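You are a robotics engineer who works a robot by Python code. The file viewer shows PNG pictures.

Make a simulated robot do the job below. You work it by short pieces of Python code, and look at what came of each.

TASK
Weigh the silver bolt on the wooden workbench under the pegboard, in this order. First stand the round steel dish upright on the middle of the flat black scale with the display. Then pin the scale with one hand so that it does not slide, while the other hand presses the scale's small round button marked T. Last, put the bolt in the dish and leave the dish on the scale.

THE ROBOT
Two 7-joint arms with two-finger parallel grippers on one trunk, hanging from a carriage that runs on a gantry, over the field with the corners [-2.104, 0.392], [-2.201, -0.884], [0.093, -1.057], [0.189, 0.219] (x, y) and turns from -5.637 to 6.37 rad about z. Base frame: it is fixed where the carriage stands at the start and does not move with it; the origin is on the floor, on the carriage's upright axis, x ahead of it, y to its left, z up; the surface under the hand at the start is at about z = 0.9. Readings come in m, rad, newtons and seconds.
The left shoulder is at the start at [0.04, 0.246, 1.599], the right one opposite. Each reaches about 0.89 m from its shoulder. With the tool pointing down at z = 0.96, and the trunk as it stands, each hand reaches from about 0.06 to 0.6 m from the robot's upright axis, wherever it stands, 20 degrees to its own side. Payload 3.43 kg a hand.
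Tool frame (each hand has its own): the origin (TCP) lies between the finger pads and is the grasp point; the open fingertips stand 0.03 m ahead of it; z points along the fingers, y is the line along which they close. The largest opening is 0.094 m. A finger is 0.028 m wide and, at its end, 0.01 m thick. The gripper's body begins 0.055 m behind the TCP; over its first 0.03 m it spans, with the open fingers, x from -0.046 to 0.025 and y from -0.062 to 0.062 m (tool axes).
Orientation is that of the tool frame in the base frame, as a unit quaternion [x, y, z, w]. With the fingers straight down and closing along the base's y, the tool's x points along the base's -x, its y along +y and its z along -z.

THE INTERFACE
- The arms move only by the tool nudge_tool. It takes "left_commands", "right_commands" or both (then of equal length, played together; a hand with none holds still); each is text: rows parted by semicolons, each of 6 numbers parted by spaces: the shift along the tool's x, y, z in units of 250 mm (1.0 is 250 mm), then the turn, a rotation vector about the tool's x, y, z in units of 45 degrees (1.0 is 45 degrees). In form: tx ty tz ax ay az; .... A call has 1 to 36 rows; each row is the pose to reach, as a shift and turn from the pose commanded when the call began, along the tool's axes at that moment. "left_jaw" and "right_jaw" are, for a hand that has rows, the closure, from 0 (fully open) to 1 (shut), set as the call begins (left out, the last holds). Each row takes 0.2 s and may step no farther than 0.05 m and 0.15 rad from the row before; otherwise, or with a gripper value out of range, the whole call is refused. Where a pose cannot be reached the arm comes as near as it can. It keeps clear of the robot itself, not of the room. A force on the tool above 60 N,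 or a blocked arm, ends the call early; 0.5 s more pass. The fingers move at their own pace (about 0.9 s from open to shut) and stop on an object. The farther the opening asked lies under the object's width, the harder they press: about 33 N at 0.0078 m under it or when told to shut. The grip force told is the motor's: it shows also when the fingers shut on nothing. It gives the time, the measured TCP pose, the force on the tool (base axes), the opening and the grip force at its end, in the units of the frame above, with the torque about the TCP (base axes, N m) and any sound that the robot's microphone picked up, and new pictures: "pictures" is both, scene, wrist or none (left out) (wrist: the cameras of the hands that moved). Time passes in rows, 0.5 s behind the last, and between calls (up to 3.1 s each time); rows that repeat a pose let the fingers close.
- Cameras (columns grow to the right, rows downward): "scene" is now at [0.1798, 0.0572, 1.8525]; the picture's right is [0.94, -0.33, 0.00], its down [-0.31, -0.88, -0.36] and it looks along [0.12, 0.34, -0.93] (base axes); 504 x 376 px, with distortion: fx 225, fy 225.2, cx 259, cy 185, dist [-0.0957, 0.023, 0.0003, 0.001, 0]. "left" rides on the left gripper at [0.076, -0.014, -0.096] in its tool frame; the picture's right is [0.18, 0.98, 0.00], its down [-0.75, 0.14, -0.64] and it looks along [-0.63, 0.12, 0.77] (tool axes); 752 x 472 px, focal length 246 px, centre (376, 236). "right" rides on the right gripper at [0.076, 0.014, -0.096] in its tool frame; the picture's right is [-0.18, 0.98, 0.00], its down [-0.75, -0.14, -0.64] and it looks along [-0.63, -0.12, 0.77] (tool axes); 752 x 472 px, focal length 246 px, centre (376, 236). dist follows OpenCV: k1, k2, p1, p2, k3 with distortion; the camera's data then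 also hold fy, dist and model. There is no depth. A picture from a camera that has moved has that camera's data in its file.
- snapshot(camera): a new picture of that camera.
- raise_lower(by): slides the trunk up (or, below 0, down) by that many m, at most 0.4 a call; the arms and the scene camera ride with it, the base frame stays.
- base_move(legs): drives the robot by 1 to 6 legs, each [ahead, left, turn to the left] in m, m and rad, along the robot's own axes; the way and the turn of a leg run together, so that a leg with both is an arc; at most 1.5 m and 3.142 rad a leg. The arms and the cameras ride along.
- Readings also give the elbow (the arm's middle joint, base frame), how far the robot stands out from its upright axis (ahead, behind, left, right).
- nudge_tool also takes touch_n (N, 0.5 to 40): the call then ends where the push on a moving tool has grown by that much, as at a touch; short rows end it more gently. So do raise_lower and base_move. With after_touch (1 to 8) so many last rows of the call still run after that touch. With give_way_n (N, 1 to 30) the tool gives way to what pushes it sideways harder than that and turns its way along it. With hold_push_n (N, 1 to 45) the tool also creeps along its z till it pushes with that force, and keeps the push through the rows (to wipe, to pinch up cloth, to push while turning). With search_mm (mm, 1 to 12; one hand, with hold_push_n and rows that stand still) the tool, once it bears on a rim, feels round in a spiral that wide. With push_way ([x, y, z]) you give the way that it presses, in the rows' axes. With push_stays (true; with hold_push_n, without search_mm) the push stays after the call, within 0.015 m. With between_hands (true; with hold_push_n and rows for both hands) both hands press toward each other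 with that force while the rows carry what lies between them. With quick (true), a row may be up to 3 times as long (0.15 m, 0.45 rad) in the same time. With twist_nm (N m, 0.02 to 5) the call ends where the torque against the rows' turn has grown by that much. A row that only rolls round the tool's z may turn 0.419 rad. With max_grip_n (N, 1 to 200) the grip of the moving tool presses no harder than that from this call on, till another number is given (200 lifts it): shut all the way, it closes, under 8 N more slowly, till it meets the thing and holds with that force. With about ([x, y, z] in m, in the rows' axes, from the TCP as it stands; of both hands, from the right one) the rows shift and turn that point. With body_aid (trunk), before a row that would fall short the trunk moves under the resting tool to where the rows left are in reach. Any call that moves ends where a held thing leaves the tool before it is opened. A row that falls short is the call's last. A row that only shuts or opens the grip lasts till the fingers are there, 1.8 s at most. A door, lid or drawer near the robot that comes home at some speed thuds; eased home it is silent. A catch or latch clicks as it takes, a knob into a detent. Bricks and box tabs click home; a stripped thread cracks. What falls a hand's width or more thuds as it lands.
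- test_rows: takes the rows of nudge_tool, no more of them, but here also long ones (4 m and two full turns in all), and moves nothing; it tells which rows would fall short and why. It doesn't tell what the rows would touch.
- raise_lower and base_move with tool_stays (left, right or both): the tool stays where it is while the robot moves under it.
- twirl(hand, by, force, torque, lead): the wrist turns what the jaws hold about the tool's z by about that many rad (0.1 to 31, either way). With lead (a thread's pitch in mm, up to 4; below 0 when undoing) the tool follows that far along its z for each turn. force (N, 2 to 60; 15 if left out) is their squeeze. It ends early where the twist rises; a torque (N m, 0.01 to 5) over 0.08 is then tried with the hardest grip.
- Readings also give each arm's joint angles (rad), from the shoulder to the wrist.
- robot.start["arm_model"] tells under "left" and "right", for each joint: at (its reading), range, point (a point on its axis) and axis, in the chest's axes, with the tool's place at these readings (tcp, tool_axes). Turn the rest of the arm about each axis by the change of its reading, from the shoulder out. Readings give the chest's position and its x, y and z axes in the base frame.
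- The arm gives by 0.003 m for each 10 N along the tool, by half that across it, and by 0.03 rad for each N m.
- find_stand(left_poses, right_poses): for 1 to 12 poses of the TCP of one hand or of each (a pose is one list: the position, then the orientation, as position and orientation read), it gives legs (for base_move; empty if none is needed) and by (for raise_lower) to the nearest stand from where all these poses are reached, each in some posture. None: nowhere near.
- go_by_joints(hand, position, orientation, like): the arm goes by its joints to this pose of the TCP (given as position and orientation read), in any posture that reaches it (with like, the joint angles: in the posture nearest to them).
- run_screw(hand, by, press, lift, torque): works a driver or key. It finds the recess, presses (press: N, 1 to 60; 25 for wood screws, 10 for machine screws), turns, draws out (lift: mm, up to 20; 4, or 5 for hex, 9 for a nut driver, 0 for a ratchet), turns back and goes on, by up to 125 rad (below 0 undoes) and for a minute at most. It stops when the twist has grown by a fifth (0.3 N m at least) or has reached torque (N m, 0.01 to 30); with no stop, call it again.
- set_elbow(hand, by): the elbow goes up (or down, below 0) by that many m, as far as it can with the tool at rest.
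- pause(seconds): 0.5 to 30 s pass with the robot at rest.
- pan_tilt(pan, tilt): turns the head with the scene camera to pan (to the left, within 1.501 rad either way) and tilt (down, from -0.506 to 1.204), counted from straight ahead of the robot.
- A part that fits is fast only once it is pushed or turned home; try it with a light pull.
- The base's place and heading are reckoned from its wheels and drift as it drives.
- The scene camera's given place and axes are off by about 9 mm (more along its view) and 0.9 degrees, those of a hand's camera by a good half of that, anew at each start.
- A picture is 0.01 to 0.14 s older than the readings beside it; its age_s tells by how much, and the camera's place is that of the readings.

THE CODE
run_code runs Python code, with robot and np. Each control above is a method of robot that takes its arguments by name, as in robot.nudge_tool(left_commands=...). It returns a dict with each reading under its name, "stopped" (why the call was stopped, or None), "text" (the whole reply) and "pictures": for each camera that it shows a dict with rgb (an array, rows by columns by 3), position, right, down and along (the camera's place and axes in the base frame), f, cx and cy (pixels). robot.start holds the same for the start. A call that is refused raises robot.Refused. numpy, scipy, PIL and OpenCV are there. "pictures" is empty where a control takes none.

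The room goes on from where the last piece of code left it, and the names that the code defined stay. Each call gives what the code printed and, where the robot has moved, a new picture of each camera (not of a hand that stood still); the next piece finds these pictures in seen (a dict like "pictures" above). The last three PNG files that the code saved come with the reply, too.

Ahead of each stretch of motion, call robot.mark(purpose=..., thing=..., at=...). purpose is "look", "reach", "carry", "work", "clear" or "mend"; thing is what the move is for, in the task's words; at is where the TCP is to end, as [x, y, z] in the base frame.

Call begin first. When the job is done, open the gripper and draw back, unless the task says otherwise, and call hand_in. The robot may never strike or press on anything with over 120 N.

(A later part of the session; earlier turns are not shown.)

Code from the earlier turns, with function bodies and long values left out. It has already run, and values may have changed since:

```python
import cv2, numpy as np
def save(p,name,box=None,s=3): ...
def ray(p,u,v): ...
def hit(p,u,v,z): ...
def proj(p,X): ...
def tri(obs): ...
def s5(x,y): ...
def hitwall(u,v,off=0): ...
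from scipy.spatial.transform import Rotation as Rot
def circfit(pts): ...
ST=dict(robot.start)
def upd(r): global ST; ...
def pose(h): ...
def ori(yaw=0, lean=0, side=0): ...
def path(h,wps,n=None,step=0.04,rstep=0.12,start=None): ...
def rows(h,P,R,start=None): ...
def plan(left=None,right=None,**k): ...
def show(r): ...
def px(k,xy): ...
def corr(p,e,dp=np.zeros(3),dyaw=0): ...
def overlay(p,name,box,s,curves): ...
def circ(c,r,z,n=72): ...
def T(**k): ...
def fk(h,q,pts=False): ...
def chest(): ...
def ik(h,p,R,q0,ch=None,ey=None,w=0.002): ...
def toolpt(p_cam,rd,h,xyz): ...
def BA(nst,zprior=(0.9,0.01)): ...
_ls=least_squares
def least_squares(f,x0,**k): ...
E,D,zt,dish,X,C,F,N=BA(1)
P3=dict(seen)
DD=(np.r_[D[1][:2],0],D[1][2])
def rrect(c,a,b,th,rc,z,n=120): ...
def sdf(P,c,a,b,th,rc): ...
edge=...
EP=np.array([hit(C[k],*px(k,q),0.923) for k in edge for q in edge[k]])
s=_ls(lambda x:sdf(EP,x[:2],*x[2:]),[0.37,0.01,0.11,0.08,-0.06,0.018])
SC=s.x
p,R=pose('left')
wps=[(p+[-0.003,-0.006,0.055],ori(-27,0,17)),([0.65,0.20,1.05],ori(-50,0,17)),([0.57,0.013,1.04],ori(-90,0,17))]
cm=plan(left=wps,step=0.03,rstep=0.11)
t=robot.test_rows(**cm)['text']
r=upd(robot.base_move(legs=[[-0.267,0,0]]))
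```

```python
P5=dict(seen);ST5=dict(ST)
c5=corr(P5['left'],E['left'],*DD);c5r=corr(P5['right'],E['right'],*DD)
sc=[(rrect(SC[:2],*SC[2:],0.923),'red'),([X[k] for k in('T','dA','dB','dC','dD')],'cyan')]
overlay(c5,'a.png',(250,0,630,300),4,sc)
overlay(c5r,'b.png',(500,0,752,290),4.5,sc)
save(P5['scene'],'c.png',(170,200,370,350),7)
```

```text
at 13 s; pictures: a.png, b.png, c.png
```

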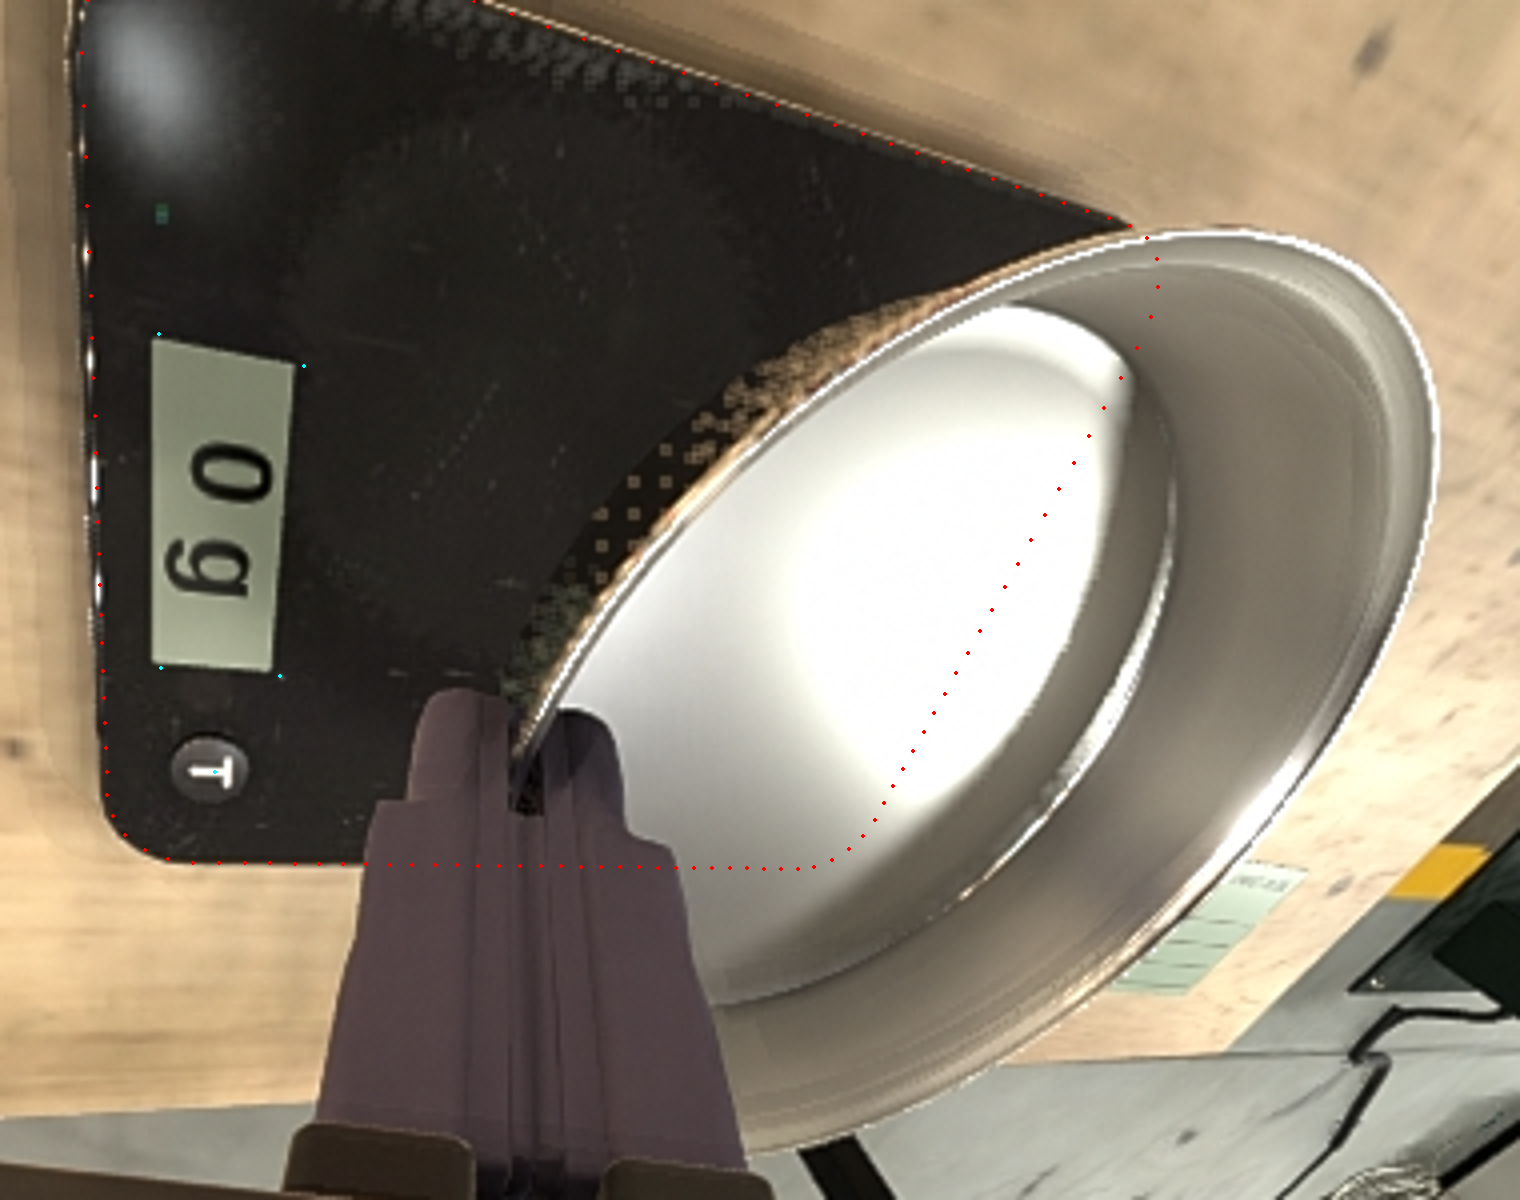

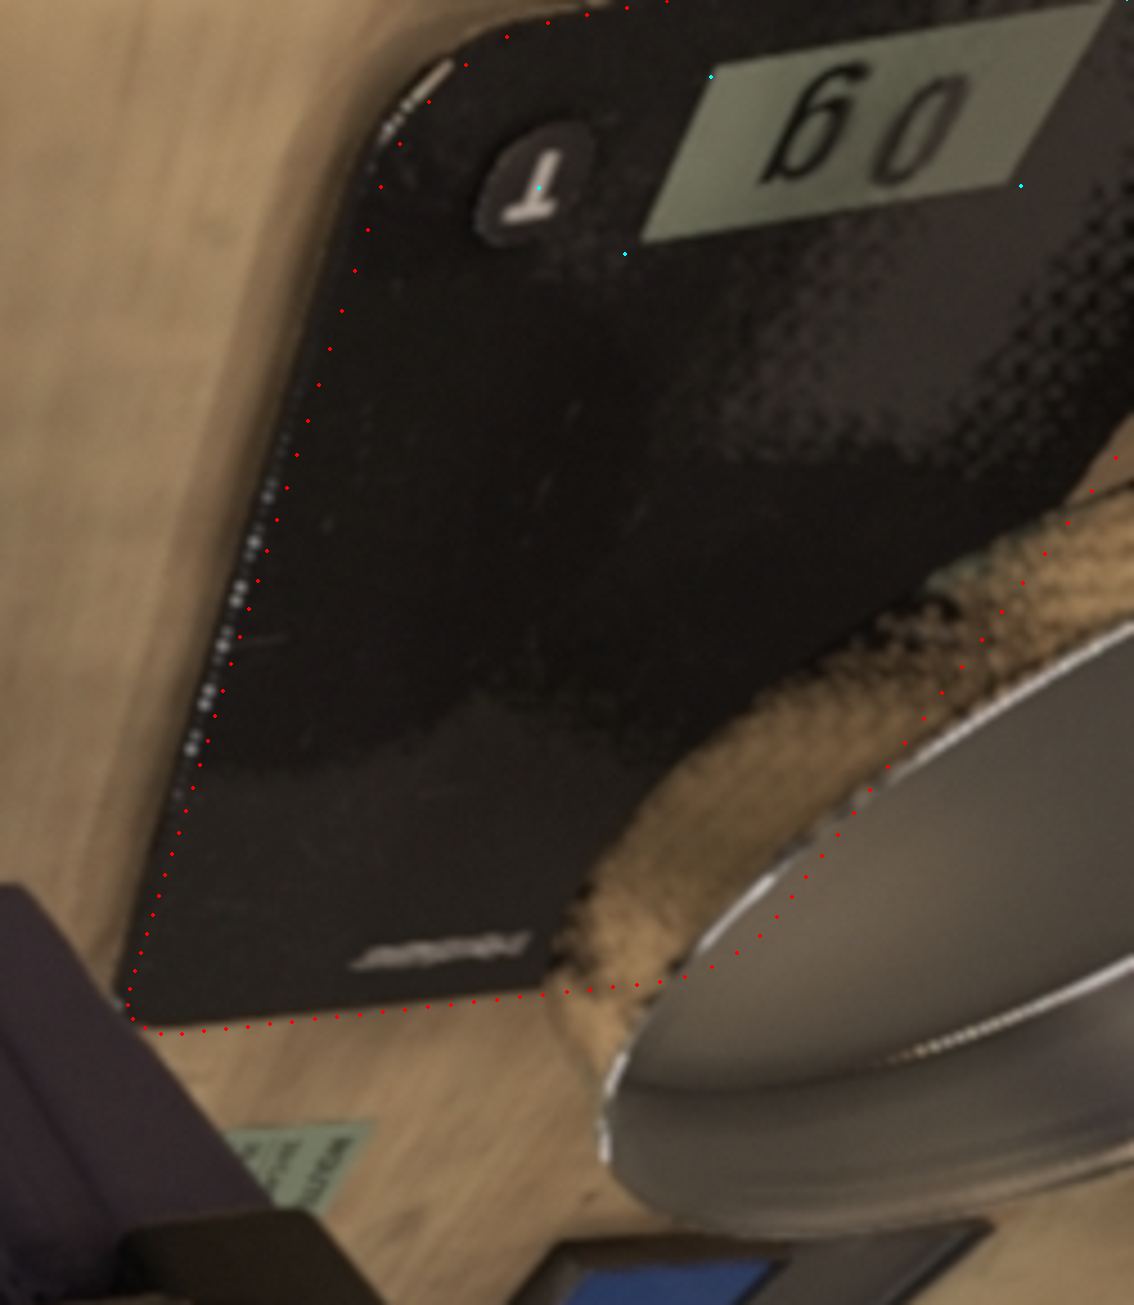

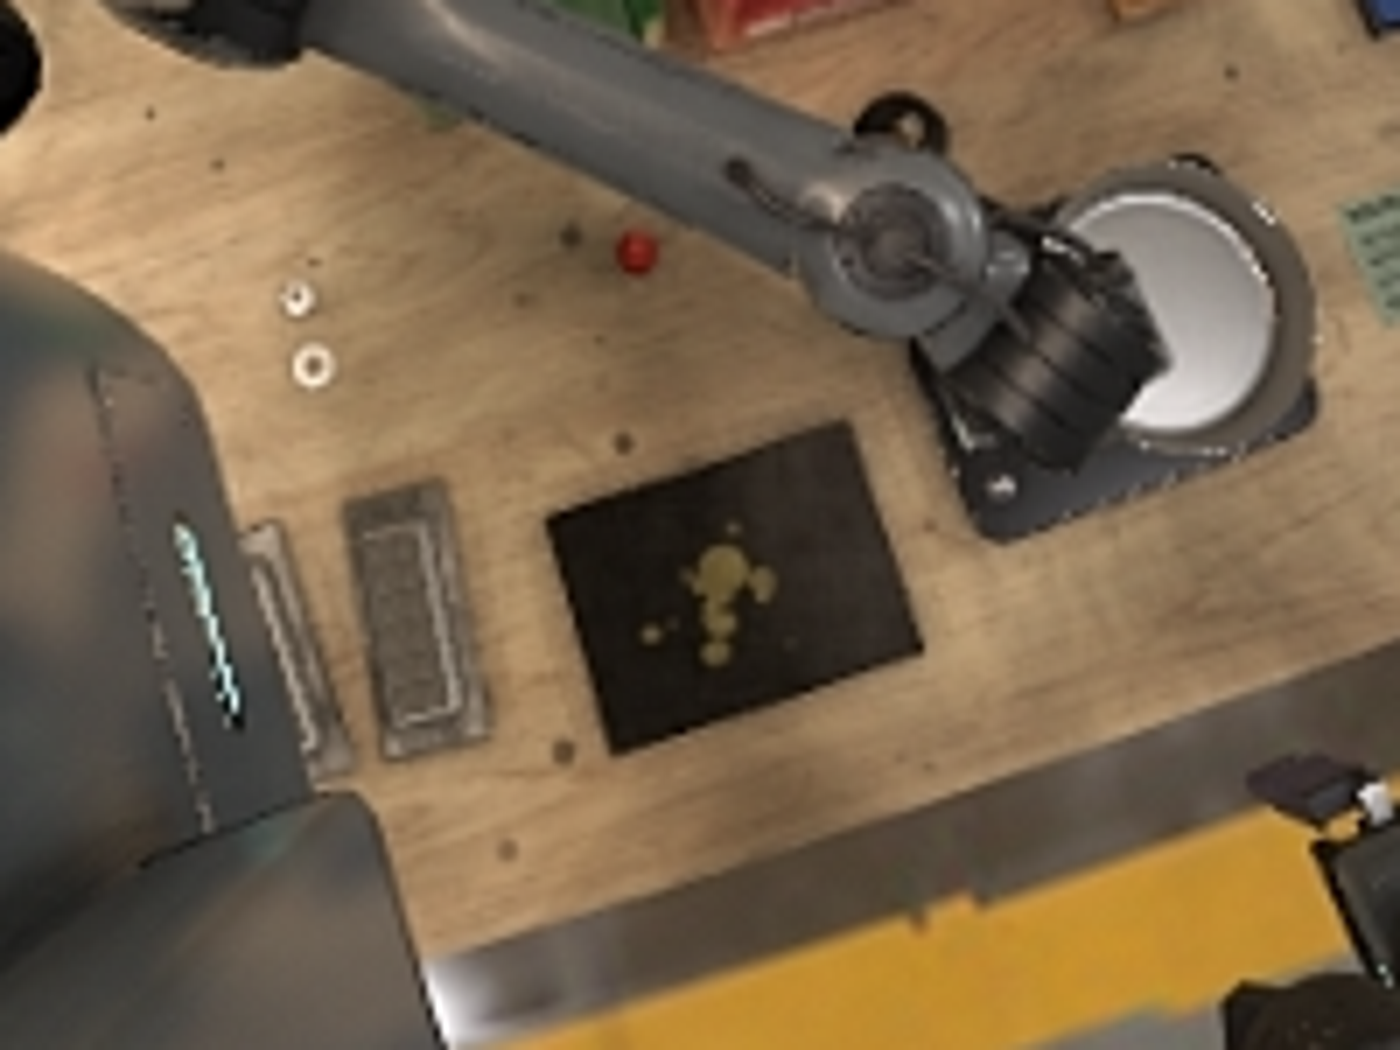

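```python
def fit3d(obs,c0,r=0.0732):
    def f(x):
        n=np.array([x[3],x[4],1.]);n/=np.linalg.norm(n);o=[]
        for cam,pts in obs:
            a=np.linspace(0,2*np.pi,720,endpoint=False);e1=np.cross([0,1,0],n);e1/=np.linalg.norm(e1);e2=np.cross(n,e1)
            Q=proj(cam,x[:3]+r*(np.outer(np.cos(a),e1)+np.outer(np.sin(a),e2)))
            for q in pts:
                i=np.argmin(np.linalg.norm(Q-q,axis=1));t=Q[(i+1)%720]-Q[i-1];t/=np.linalg.norm(t);d=np.array(q)-Q[i];o.append(t[0]*d[1]-t[1]*d[0])
        return np.array(o)
    s=_ls(f,np.r_[c0,0,0],x_scale=[.001]*3+[.01]*2,diff_step=None);return s.x,np.round(s.fun,1)
oL=[(250+x/4,y/4) for x,y in [(530,740),(570,660),(650,552),(750,443),(870,358),(1000,285),(1120,240),(1230,231),(1340,262),(1415,340),(1437,440),(1410,590),(1340,735),(1240,865),(1100,1000),(950,1090),(800,1145)]]
oR=[(500+x/4.5,y/4.5) for x,y in [(1125,628),(1000,700),(920,752),(765,885),(705,942),(615,1075),(602,1150),(680,1222),(800,1240),(1000,1210)]]
print(fit3d([(c5,oL)],[0.375,0.012,1.035]))
xd,rs=fit3d([(c5,oL),(c5r,oR)],[0.375,0.012,1.035]);print(xd,rs)
print('T',tri([(c5,250+211/4,769/4),(c5r,500+535/4.5,183/4.5)]))
for nm,a,b in [('dD',(152,661),(716,66)),('dC',(271,671),(641,242)),('dB',(295,365),(1008,180))]:
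    print(nm,tri([(c5,250+a[0]/4,a[1]/4),(c5r,500+b[0]/4.5,b[1]/4.5)]))
```

```text
(array([0.3774, 0.0156, 1.0317, 0.0383, 0.018 ]), array([-0.3,  0.4, -0. ,  0.9, -0.9, -0.7,  0.5,  0.2, -0.1,  0.2, -0. ,
       -0.2, -0. , -0.3,  0.8, -0.1, -0.2]))
[0.3802 0.0155 1.0291 0.0182 0.0208] [ 0.8  1.   0.   0.6 -1.1 -0.8  0.7  0.8  0.7  0.8 -0.  -0.7 -0.7 -0.8
  0.9  0.9  2.1 -0.7  0.   0.6 -0.4  0.3  1.   1.8 -0.1  0.5  0.7]
T (array([ 0.2795, -0.0419,  0.9231]), [0.0, 0.0])
dD (array([ 0.2681, -0.0169,  0.9211]), [0.0003, 0.0003])
dC (array([ 0.2925, -0.0178,  0.9215]), [0.0002, 0.0002])
dB (array([0.2946, 0.042 , 0.9217]), [0.0002, 0.0002])
at 13 s; pictures: none, as the robot has not moved
```

```python
n=np.array([0.028,0.019,1]);n/=np.linalg.norm(n)
Rc=Rot.from_rotvec(np.cross(n,[0,0,1]))
p,R=pose('left');cen=np.array([0.379,0.0155,1.030])
Rp=Rc*R;off=Rc.apply(p-cen)
Pp=np.array([0.373,0.010,0.9215+0.0415])+off;print(Pp)
robot.mark(purpose='carry',thing='round steel dish',at=[float(x) for x in Pp])
r=upd(robot.nudge_tool(**plan(left=[(Pp+[0,0,0.009],Rp)],step=0.02)));print(r['stopped'],r['left_position'],r['left_contact_force'],r['left_torque'])
p,R=pose('left')
P=np.array([Pp+[0,0,0.009-0.002*i] for i in range(1,8)])
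r=upd(robot.nudge_tool(left_commands=rows('left',P,[R]*len(P)),touch_n=2.5));print(r['text'])
```

```text
[0.2971 0.0069 0.9739]
None [0.297, 0.0075, 0.983] [1.2, -0.1, -3.2] [0.01, 0.22, 0.04]
t: 16.4
left_position: [0.2968, 0.006, 0.9717]
left_orientation: [0.699, 0.697, 0.113, 0.113]
left_contact_force: [-1.1, 0.3, -2.0]
left_torque: [-0.01, 0.13, -0.01]
left_width: 0.0024
left_grasp_force: 33.1
left_joint angles: [0.208, 0.253, -1.016, 1.405, -0.084, -1.131, -0.464]
left_elbow: [0.0276, 0.2756, 1.277]
right_position: [0.3166, -0.2505, 1.0791]
right_orientation: [0.0, 1.0, 0.0, -0.001]
right_contact_force: [-0.3, 0.1, -0.2]
right_torque: [0.0, -0.02, 0.03]
right_width: 0.0941
right_grasp_force: 0.0
right_joint angles: [-0.051, 0.024, -0.117, 1.738, 0.159, -1.686, -0.04]
right_elbow: [-0.0403, -0.282, 1.2601]
left joints allow a turn about the tool's z of: [4.538, -2.094]
trunk travel left (down, up): [-0.752, 0.029]
robot x, y, heading: [-0.0952, -0.0311, -0.003]
stands out: [0.46, 0.094, 0.387, 0.307]
chest position: [-0.0977, -0.0292, 1.5987]
chest axes: [[1.0, 0.0, -0.0001], [0.0, 1.0, 0.0], [0.0001, 0.0, 1.0]]
head pan, tilt: [1.237, 1.201]
stopped in row 7 (left hand): the force on the tool changed by as much as was asked; the commanded pose now lies on the row's line, as far along as the tool got
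at 16 s; pictures: scene, left
```

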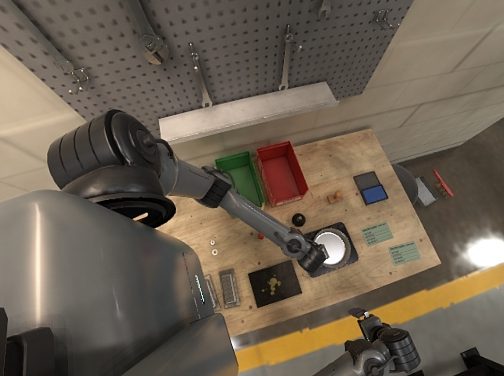

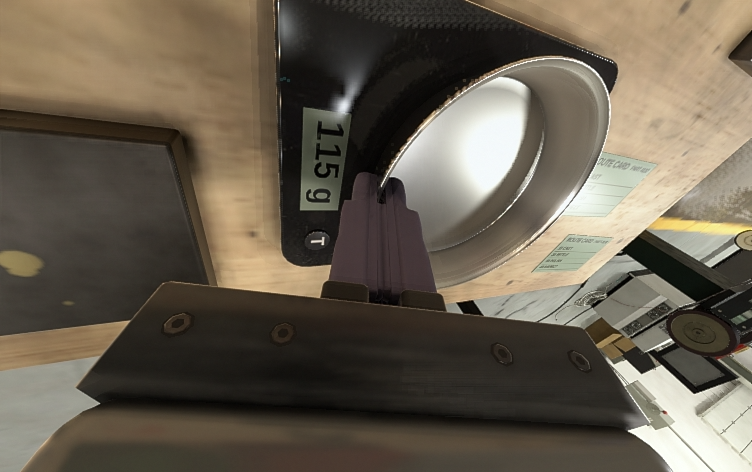

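```python
p,R=pose('left')
up=p-R.apply([0,0,0.045])
robot.mark(purpose='clear',thing='round steel dish',at=[float(x) for x in up])
r=upd(robot.nudge_tool(left_commands='0 0 0 0 0 0',left_jaw=0.7));print(r['stopped'],r['left_width'],r['left_contact_force'])
PIN=np.array([0.283,0.068,0.9215]);Rpin=ori(-90,12,12)
prepin=PIN-Rpin.apply([0,0,0.03])+[0,0,0.03]
cm=plan(left=[(up,R),([0.272,0.05,1.01],ori(-90,8,14))],step=0.025)
print(robot.test_rows(**cm)['text'])
r=upd(robot.nudge_tool(**cm));print(r['text'])
```

```text
None 0.0284 [0.4, 0.4, 0.7]
every row is in reach
t: 18.7
left_position: [0.271, 0.0501, 1.0112]
left_orientation: [0.705, 0.696, 0.038, 0.131]
left_contact_force: [-0.7, 0.5, -0.5]
left_torque: [-0.03, -0.03, 0.0]
left_width: 0.0284
left_grasp_force: 0.0
left_joint angles: [-0.044, 0.286, -0.604, 1.667, -0.428, -1.154, -0.508]
left_elbow: [-0.0439, 0.2937, 1.2676]
right_position: [0.3167, -0.2505, 1.0792]
right_orientation: [0.0, 1.0, 0.0, -0.001]
right_contact_force: [0.6, 0.1, 0.2]
right_torque: [0.05, -0.03, 0.01]
right_width: 0.0941
right_grasp_force: 0.0
right_joint angles: [-0.051, 0.024, -0.115, 1.738, 0.159, -1.686, -0.04]
right_elbow: [-0.0403, -0.282, 1.2601]
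left joints allow a turn about the tool's z of: [4.363, -2.094]
trunk travel left (down, up): [-0.752, 0.029]
robot x, y, heading: [-0.0952, -0.0311, -0.003]
stands out: [0.46, 0.094, 0.402, 0.307]
chest position: [-0.0977, -0.0292, 1.5987]
chest axes: [[1.0, -0.0001, -0.0001], [0.0001, 1.0, 0.0], [0.0001, 0.0, 1.0]]
head pan, tilt: [1.237, 1.201]
at 19 s; pictures: scene, left
```

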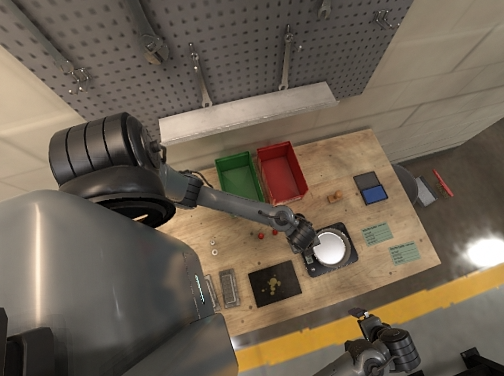

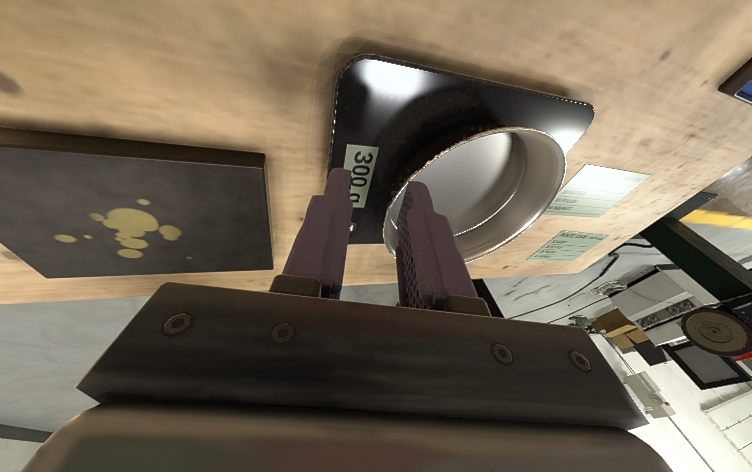

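```python
P6=dict(seen);c6=corr(P6['left'],E['left'],*DD)
sr=robot.snapshot(camera='right')['pictures']['right'];c6r=corr(sr,E['right'],*DD)
cv=[(rrect(SC[:2],*SC[2:],0.9215),'red'),(circ([0.373,0.010],0.0732,0.963),'cyan')]
overlay(c6,'a.png',(300,30,620,290),4,cv)
overlay(c6r,'b.png',(500,0,752,290),4,cv)
TB=np.array([0.2795,-0.0419,0.9231])
PIN=np.array([0.283,0.072,0.9215]);Rpin=ori(-90,12,12);Rt=ori(10,10,18)
corner=np.array([0.012,-0.006,0.03])
Lp=PIN-Rpin.apply(corner);Tp=TB-Rt.apply(corner);print(Lp,Tp)
cm=plan(left=[(Lp+[0,0,0.012],Rpin)],right=[([0.275,-0.12,1.03],ori(7,7,13)),(Tp+[0,0,0.02],Rt)],step=0.03)
print(robot.test_rows(**cm)['text'],cm['left_commands'].count(';')+1)
```

```text
[0.2822 0.0665 0.9539] [ 0.2867 -0.0448  0.955 ]
every row is in reach 10
at 19 s; pictures: scene, a.png, b.png
```

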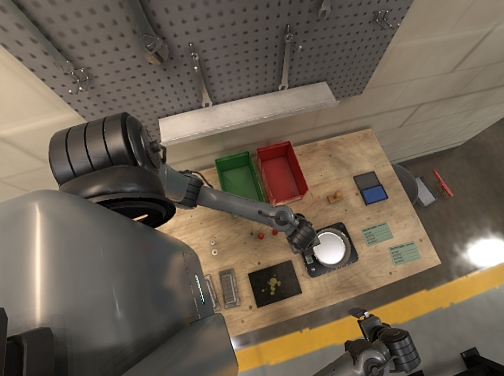

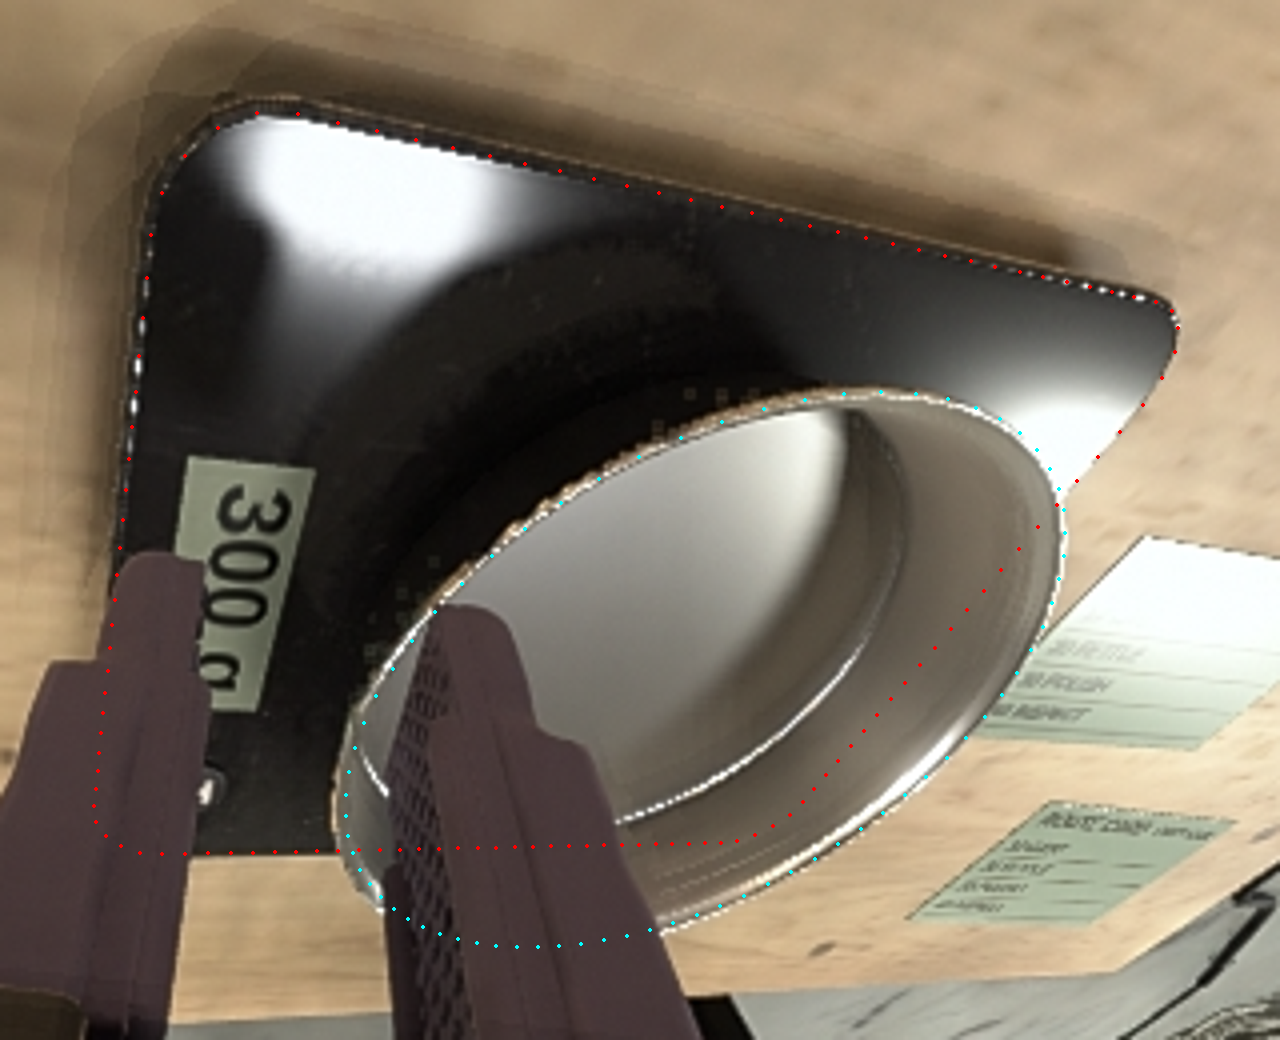

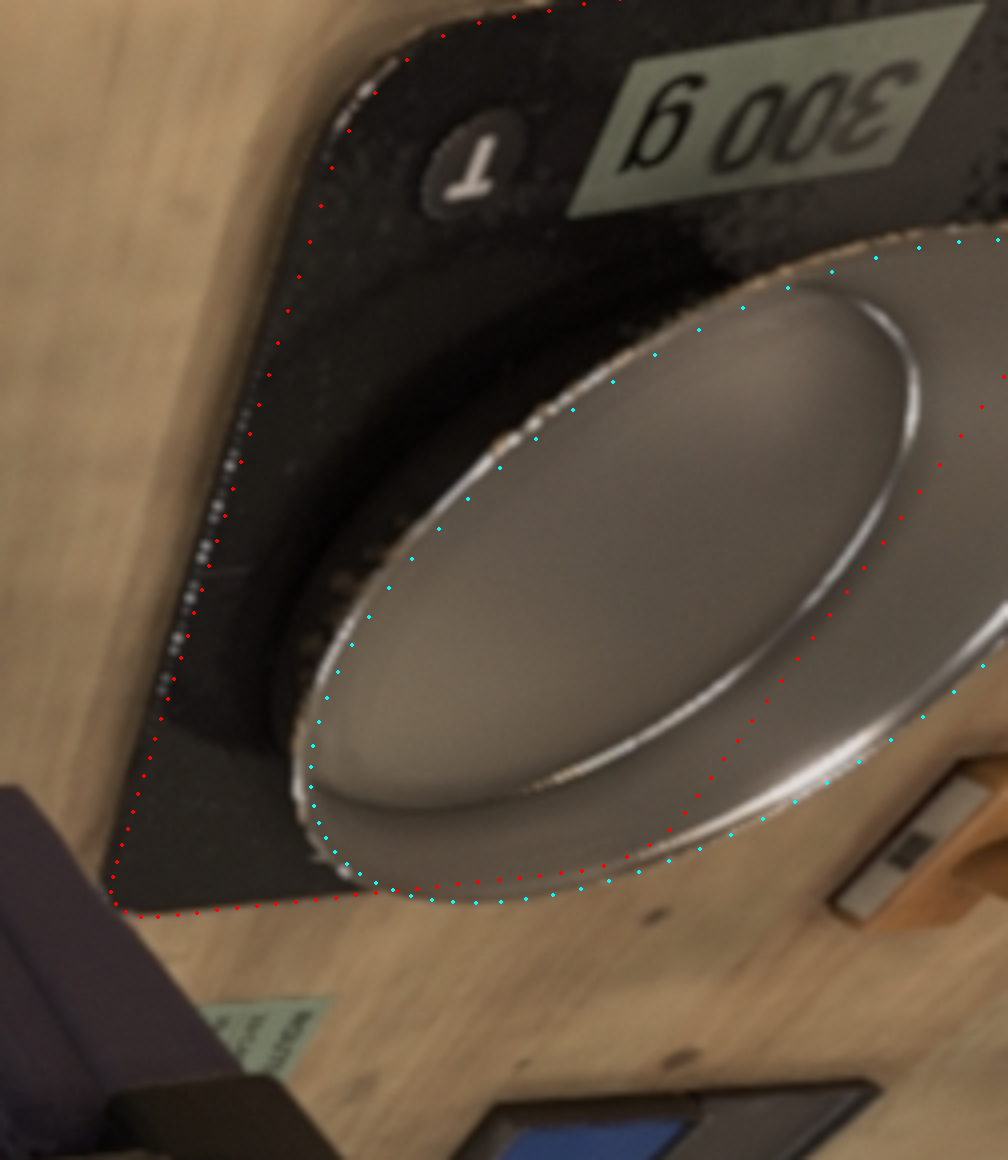

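```python
PIN=np.array([0.281,0.074,0.9215]);Rt=ori(28,19,11)
Lp=PIN-Rpin.apply(corner);Tp=TB-Rt.apply(corner);print(Lp,Tp)
cm=plan(left=[(Lp+[0,0,0.008],Rpin)],right=[([0.28,-0.115,1.025],ori(19,13,8)),(Tp+[0,0,0.018],Rt)],step=0.03)
t=robot.test_rows(**cm)['text'];print(t,cm['left_commands'].count(';')+1)
if t.startswith('every'):
    robot.mark(purpose='reach',thing='flat black scale',at=[float(x) for x in Lp])
    r=upd(robot.nudge_tool(**cm,left_jaw=1.0,right_jaw=1.0));print(r['text'])
    if not r['stopped']:
        p,R=pose('left')
        robot.mark(purpose='work',thing='flat black scale',at=[float(x) for x in Lp])
        r=upd(robot.nudge_tool(left_commands='; '.join(['0 0 0 0 0 0']*8),hold_push_n=6,push_stays=True,push_way=[float(x) for x in R.inv().apply([0,0,-1])]));print(r['text'])
```

```text
[0.2802 0.0685 0.9539] [ 0.281  -0.0414  0.9559]
every row is in reach 11
t: 21.4
left_position: [0.2794, 0.0681, 0.9624]
left_orientation: [0.709, 0.69, 0.0, 0.147]
left_contact_force: [0.6, -0.1, 0.4]
left_torque: [-0.02, 0.02, 0.05]
left_width: 0.0
left_grasp_force: 23.8
left_joint angles: [-0.017, 0.269, -0.531, 1.475, -0.503, -0.958, -0.548]
left_elbow: [-0.0386, 0.2922, 1.2672]
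right_position: [0.2811, -0.0423, 0.9738]
right_orientation: [-0.223, 0.956, 0.131, 0.139]
right_contact_force: [-0.9, -0.1, -0.2]
right_torque: [0.0, -0.03, 0.01]
right_width: 0.0
right_grasp_force: 26.0
right_joint angles: [-0.173, -0.18, -0.246, 1.443, -0.112, -1.04, -0.166]
right_elbow: [-0.0849, -0.2067, 1.2648]
left joints allow a turn about the tool's z of: [4.189, -1.571]
right joints allow a turn about the tool's z of: [0.0, -5.411]
trunk travel left (down, up): [-0.752, 0.029]
robot x, y, heading: [-0.0953, -0.0311, -0.003]
stands out: [0.415, 0.094, 0.398, 0.313]
chest position: [-0.0977, -0.0292, 1.5983]
chest axes: [[1.0, 0.0, -0.0001], [0.0, 1.0, 0.0], [0.0001, 0.0, 1.0]]
head pan, tilt: [1.237, 1.201]
t: 23.1
left_position: [0.2796, 0.0671, 0.952]
left_orientation: [0.709, 0.69, 0.001, 0.147]
left_contact_force: [-1.4, 1.7, 5.5]
left_mean force: [-0.27, 0.1, 1.98]
left_still pressing with: 6
left_torque: [0.08, 0.05, -0.02]
left_width: 0.0
left_grasp_force: 23.9
left_joint angles: [-0.007, 0.267, -0.553, 1.433, -0.473, -0.929, -0.562]
left_elbow: [-0.0303, 0.2886, 1.2649]
right_position: [0.2815, -0.0422, 0.9739]
right_orientation: [-0.223, 0.956, 0.131, 0.139]
right_contact_force: [0.3, -0.9, -0.1]
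right_mean force: [0.01, 0.08, 0.1]
right_torque: [0.02, -0.01, -0.02]
right_width: 0.0
right_grasp_force: 26.2
right_joint angles: [-0.173, -0.18, -0.244, 1.443, -0.113, -1.04, -0.166]
right_elbow: [-0.0854, -0.2065, 1.2674]
left joints allow a turn about the tool's z of: [4.189, -1.745]
trunk travel left (down, up): [-0.752, 0.029]
robot x, y, heading: [-0.0953, -0.0311, -0.003]
stands out: [0.414, 0.094, 0.398, 0.313]
chest position: [-0.0976, -0.0291, 1.5983]
chest axes: [[1.0, 0.0, 0.0], [0.0, 1.0, 0.0001], [0.0, -0.0001, 1.0]]
head pan, tilt: [1.237, 1.201]
at 23 s; pictures: scene, right, left
```

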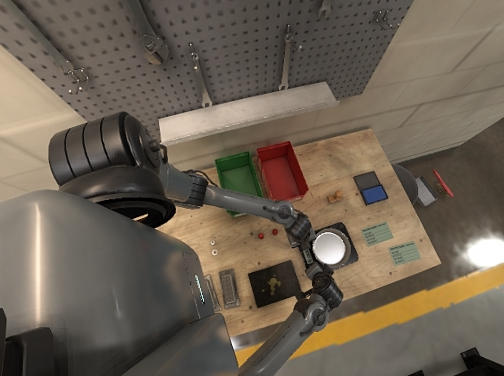

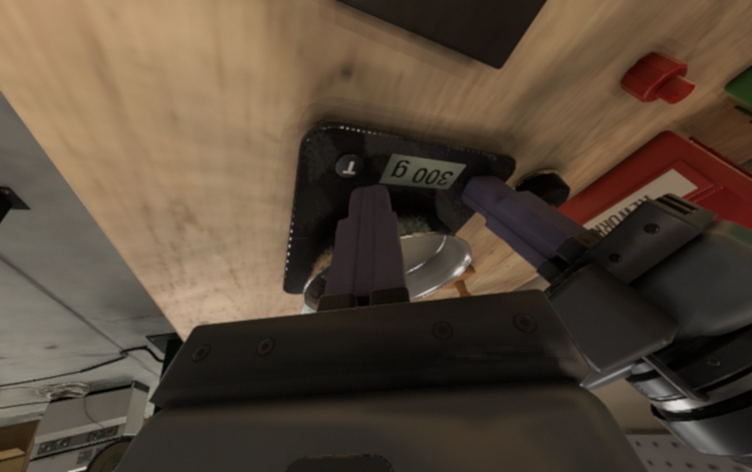

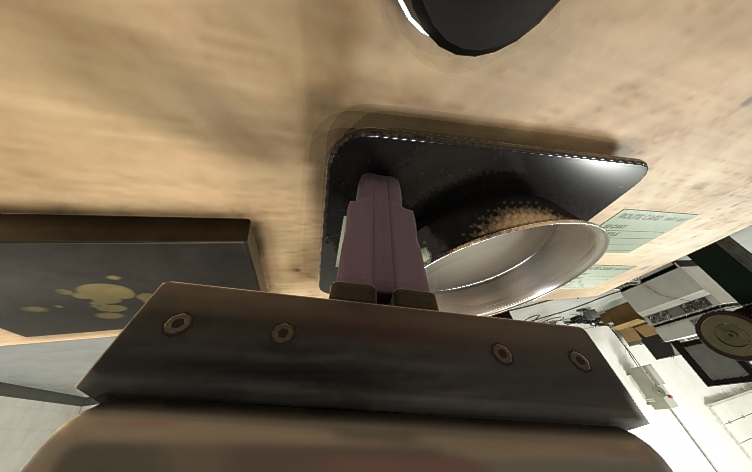

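```python
P7=dict(seen);c7=corr(P7['right'],E['right'],*DD)
p,R=pose('right')
cp=p+R.apply(corner)
line=[cp+[0,0,-d] for d in np.linspace(0,cp[2]-TB[2],7)]
overlay(c7,'a.png',(290,110,480,250),7,[(circ(TB,0.0085,TB[2],24),'red'),(line,'lime')])
print(cp,TB)
```

```text
[ 0.2802 -0.0427  0.9411] [ 0.2795 -0.0419  0.9231]
at 23 s; pictures: a.png
```

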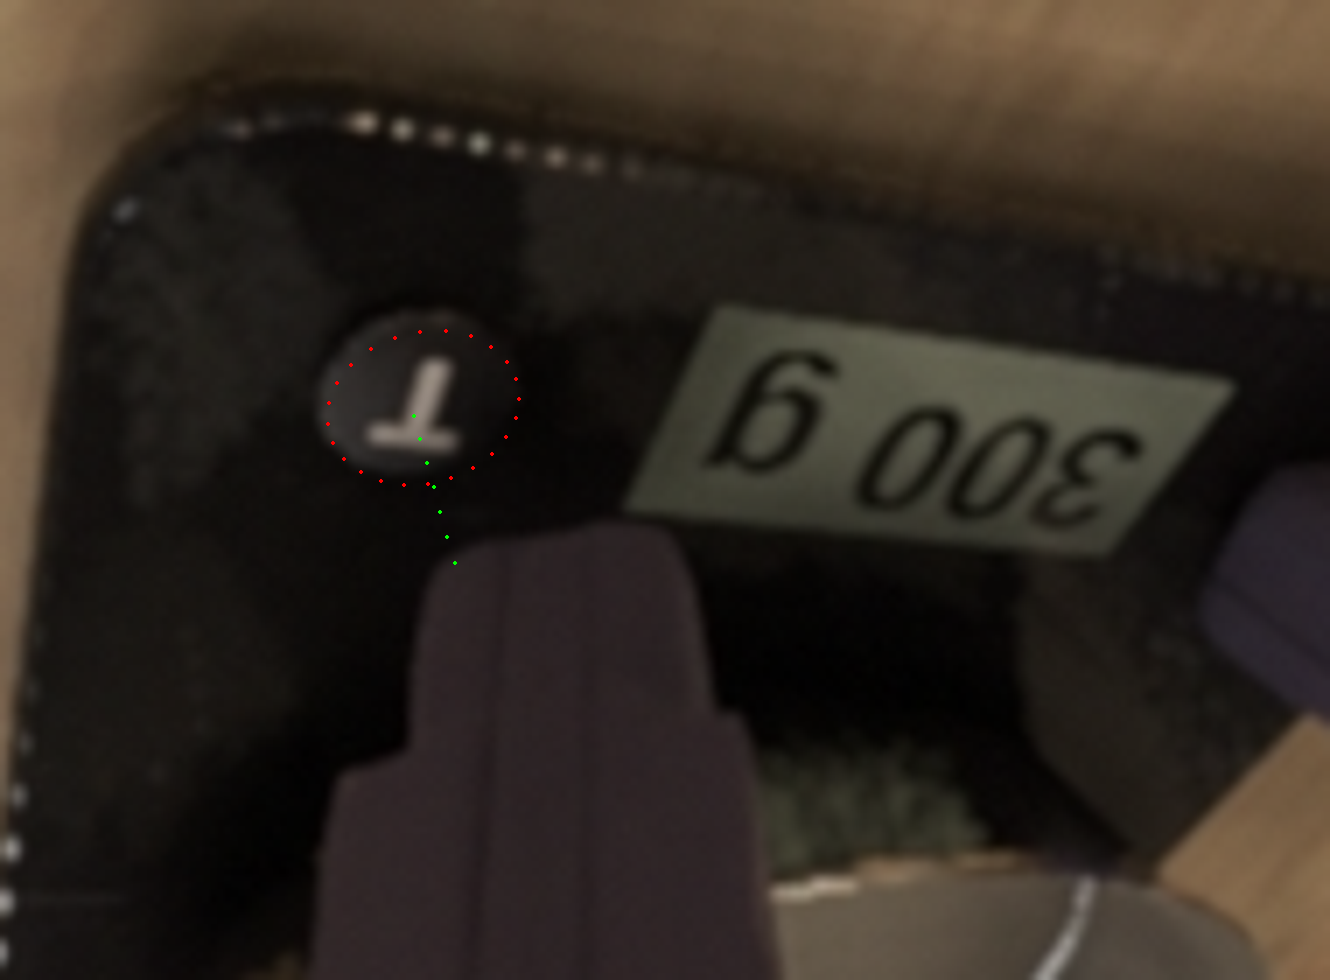

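```python
p,R=pose('right')
ds=[0.005,0.010,0.014,0.016,0.0175,0.019,0.0205,0.022,0.0235,0.025,0.0265]
P=[p+[-0.002*min(1,d/0.01),0,-d] for d in ds]
P+= [P[-1]+[0,0,0.008],P[-1]+[0,0,0.022]]
robot.mark(purpose='work',thing='small round button marked T',at=[0.279,-0.042,0.953])
r=upd(robot.nudge_tool(right_commands=rows('right',np.array(P),[R]*len(P)),touch_n=6,after_touch=2));print(r['text'])
```

```text
t: 26.7
left_position: [0.2796, 0.0671, 0.952]
left_orientation: [0.709, 0.69, 0.001, 0.147]
left_contact_force: [-1.3, 0.6, 6.0]
left_still pressing with: 6
left_torque: [0.1, 0.05, 0.03]
left_width: 0.0
left_grasp_force: 23.8
left_joint angles: [-0.007, 0.267, -0.553, 1.433, -0.473, -0.929, -0.562]
left_elbow: [-0.0303, 0.2886, 1.2649]
right_position: [0.2796, -0.0417, 0.9733]
right_orientation: [-0.221, 0.956, 0.13, 0.139]
right_contact_force: [-0.6, 0.3, -0.4]
right_torque: [0.0, 0.0, 0.03]
right_width: 0.0
right_grasp_force: 26.1
right_joint angles: [-0.178, -0.178, -0.25, 1.449, -0.112, -1.04, -0.161]
right_elbow: [-0.086, -0.2098, 1.2662]
right joints allow a turn about the tool's z of: [0.0, -5.411]
a touch in row 11; it went on from row 12
trunk travel left (down, up): [-0.752, 0.029]
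robot x, y, heading: [-0.0952, -0.0311, -0.003]
stands out: [0.414, 0.094, 0.398, 0.313]
chest position: [-0.0977, -0.0291, 1.5982]
chest axes: [[1.0, 0.0, 0.0], [0.0, 1.0, 0.0002], [0.0, -0.0002, 1.0]]
head pan, tilt: [1.237, 1.201]
heard: click
at 27 s; pictures: scene
```

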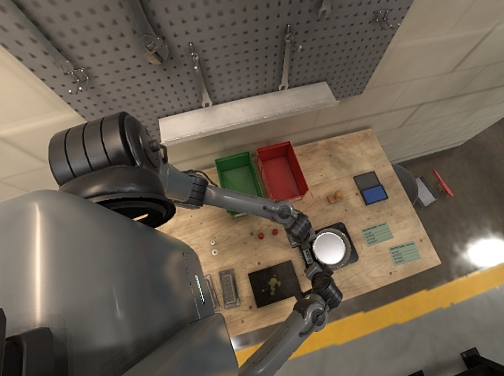

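```python
s=robot.snapshot(camera='right')['pictures']['right'];save(s,'a.png',(270,100,560,320),4)
save(seen['scene'],'b.png',(100,150,300,350),6)
```

```text
at 27 s; pictures: a.png, b.png
```

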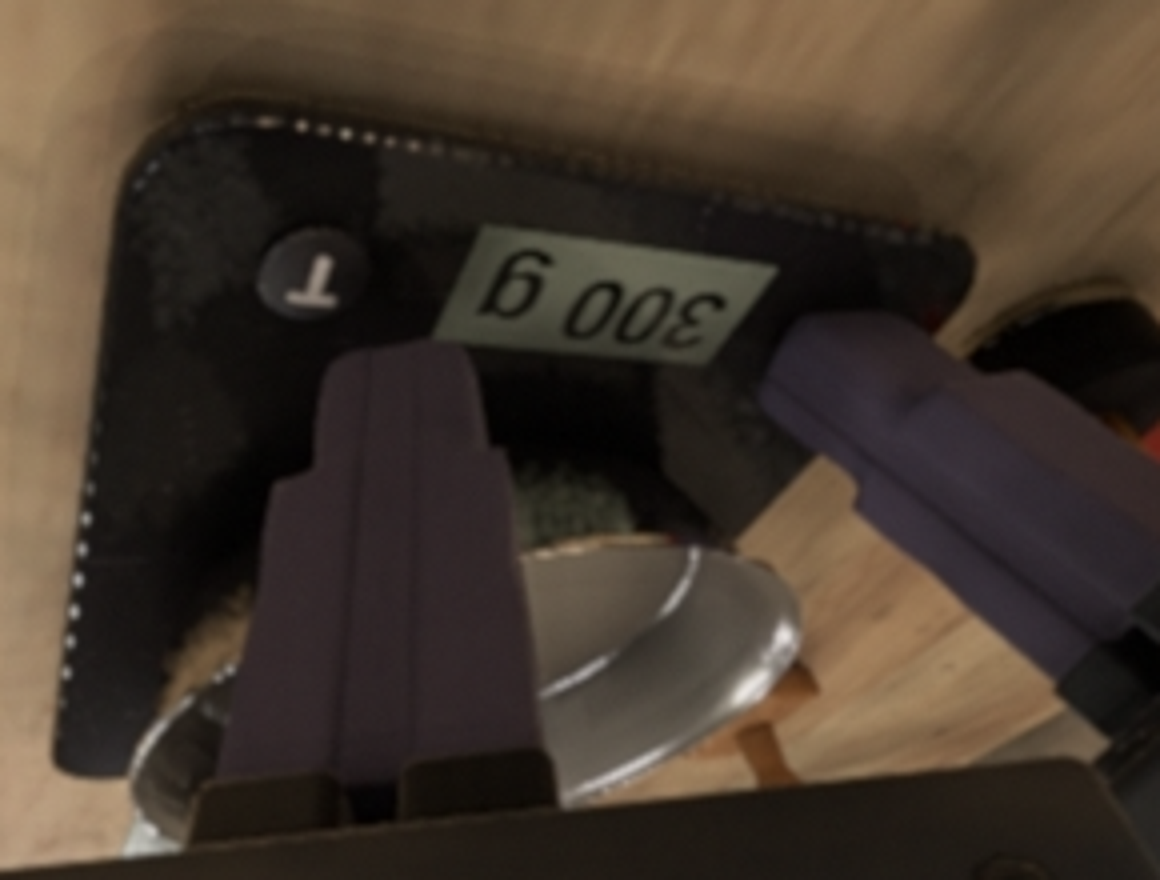

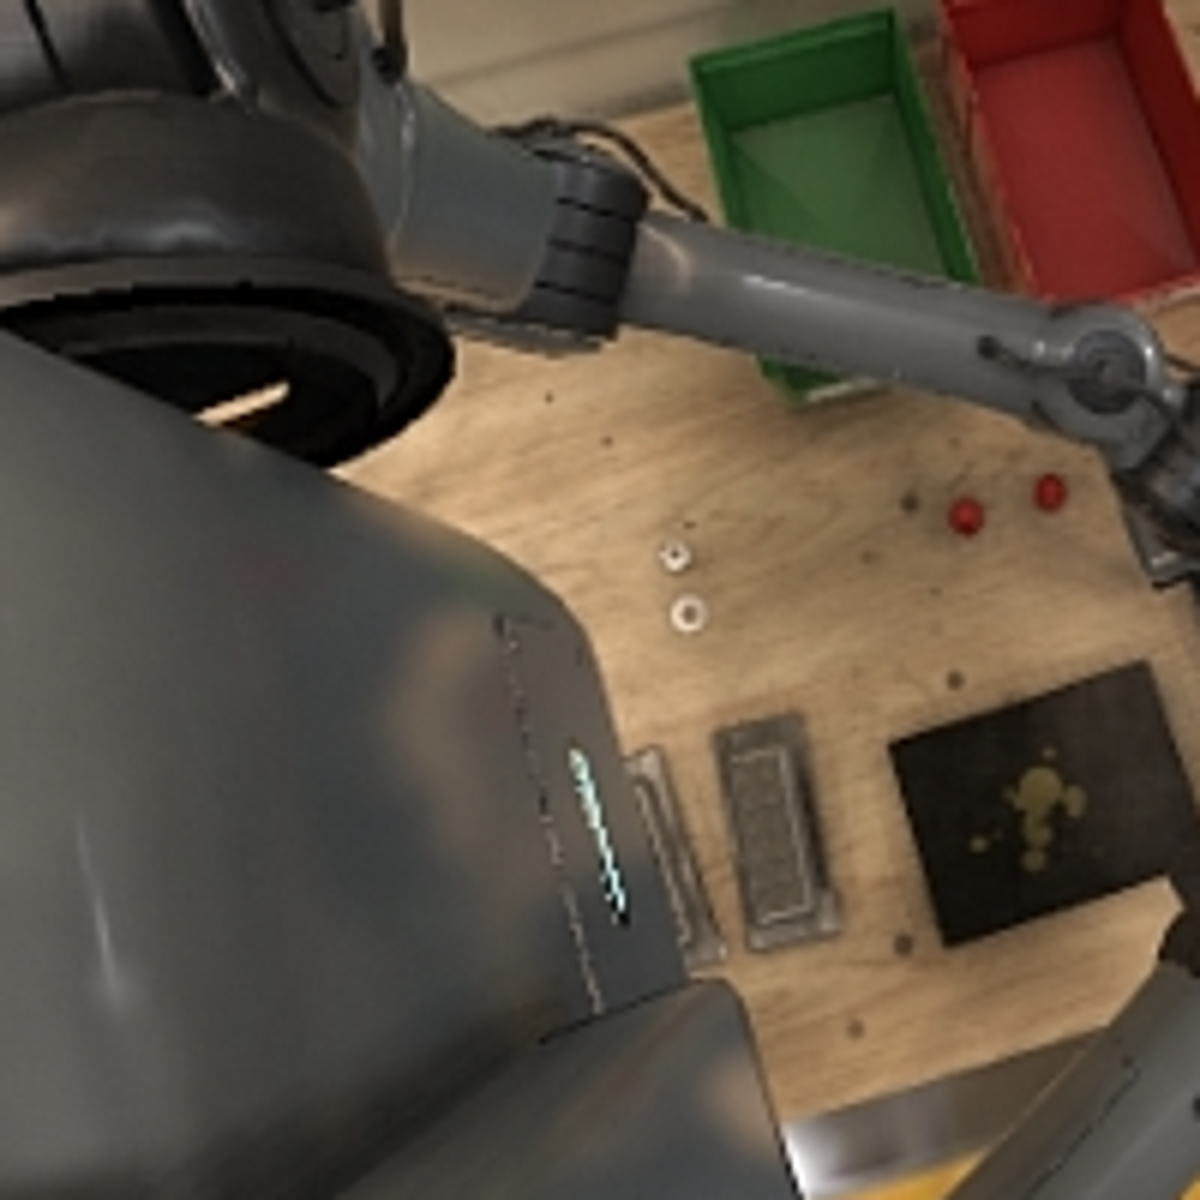

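```python
r=upd(robot.pause(seconds=1.5));print(r['text'])
s=robot.snapshot(camera='right')['pictures']['right'];save(s,'a.png',(270,100,560,320),3)
```

```text
t: 28.2
left_position: [0.2796, 0.0671, 0.952]
left_orientation: [0.709, 0.69, 0.001, 0.147]
left_contact_force: [-1.2, 0.3, 4.7]
left_mean force: [-1.71, 0.94, 5.73]
left_still pressing with: 6
left_torque: [0.05, 0.11, -0.02]
left_width: 0.0
left_grasp_force: 23.9
left_joint angles: [-0.007, 0.267, -0.553, 1.433, -0.475, -0.929, -0.562]
left_elbow: [-0.0303, 0.2886, 1.2649]
right_position: [0.2798, -0.0416, 0.9732]
right_orientation: [-0.222, 0.956, 0.131, 0.14]
right_contact_force: [0.1, -0.5, 0.6]
right_mean force: [0.09, 0.06, -0.21]
right_torque: [0.0, 0.0, -0.02]
right_width: 0.0
right_grasp_force: 25.8
right_joint angles: [-0.176, -0.178, -0.25, 1.447, -0.113, -1.038, -0.162]
right_elbow: [-0.086, -0.2098, 1.2662]
trunk travel left (down, up): [-0.752, 0.029]
robot x, y, heading: [-0.0953, -0.0311, -0.003]
stands out: [0.414, 0.094, 0.398, 0.313]
chest position: [-0.0977, -0.0291, 1.5983]
chest axes: [[1.0, 0.0, 0.0], [0.0, 1.0, 0.0002], [0.0, -0.0002, 1.0]]
head pan, tilt: [1.237, 1.201]
at 28 s; pictures: scene, a.png
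```

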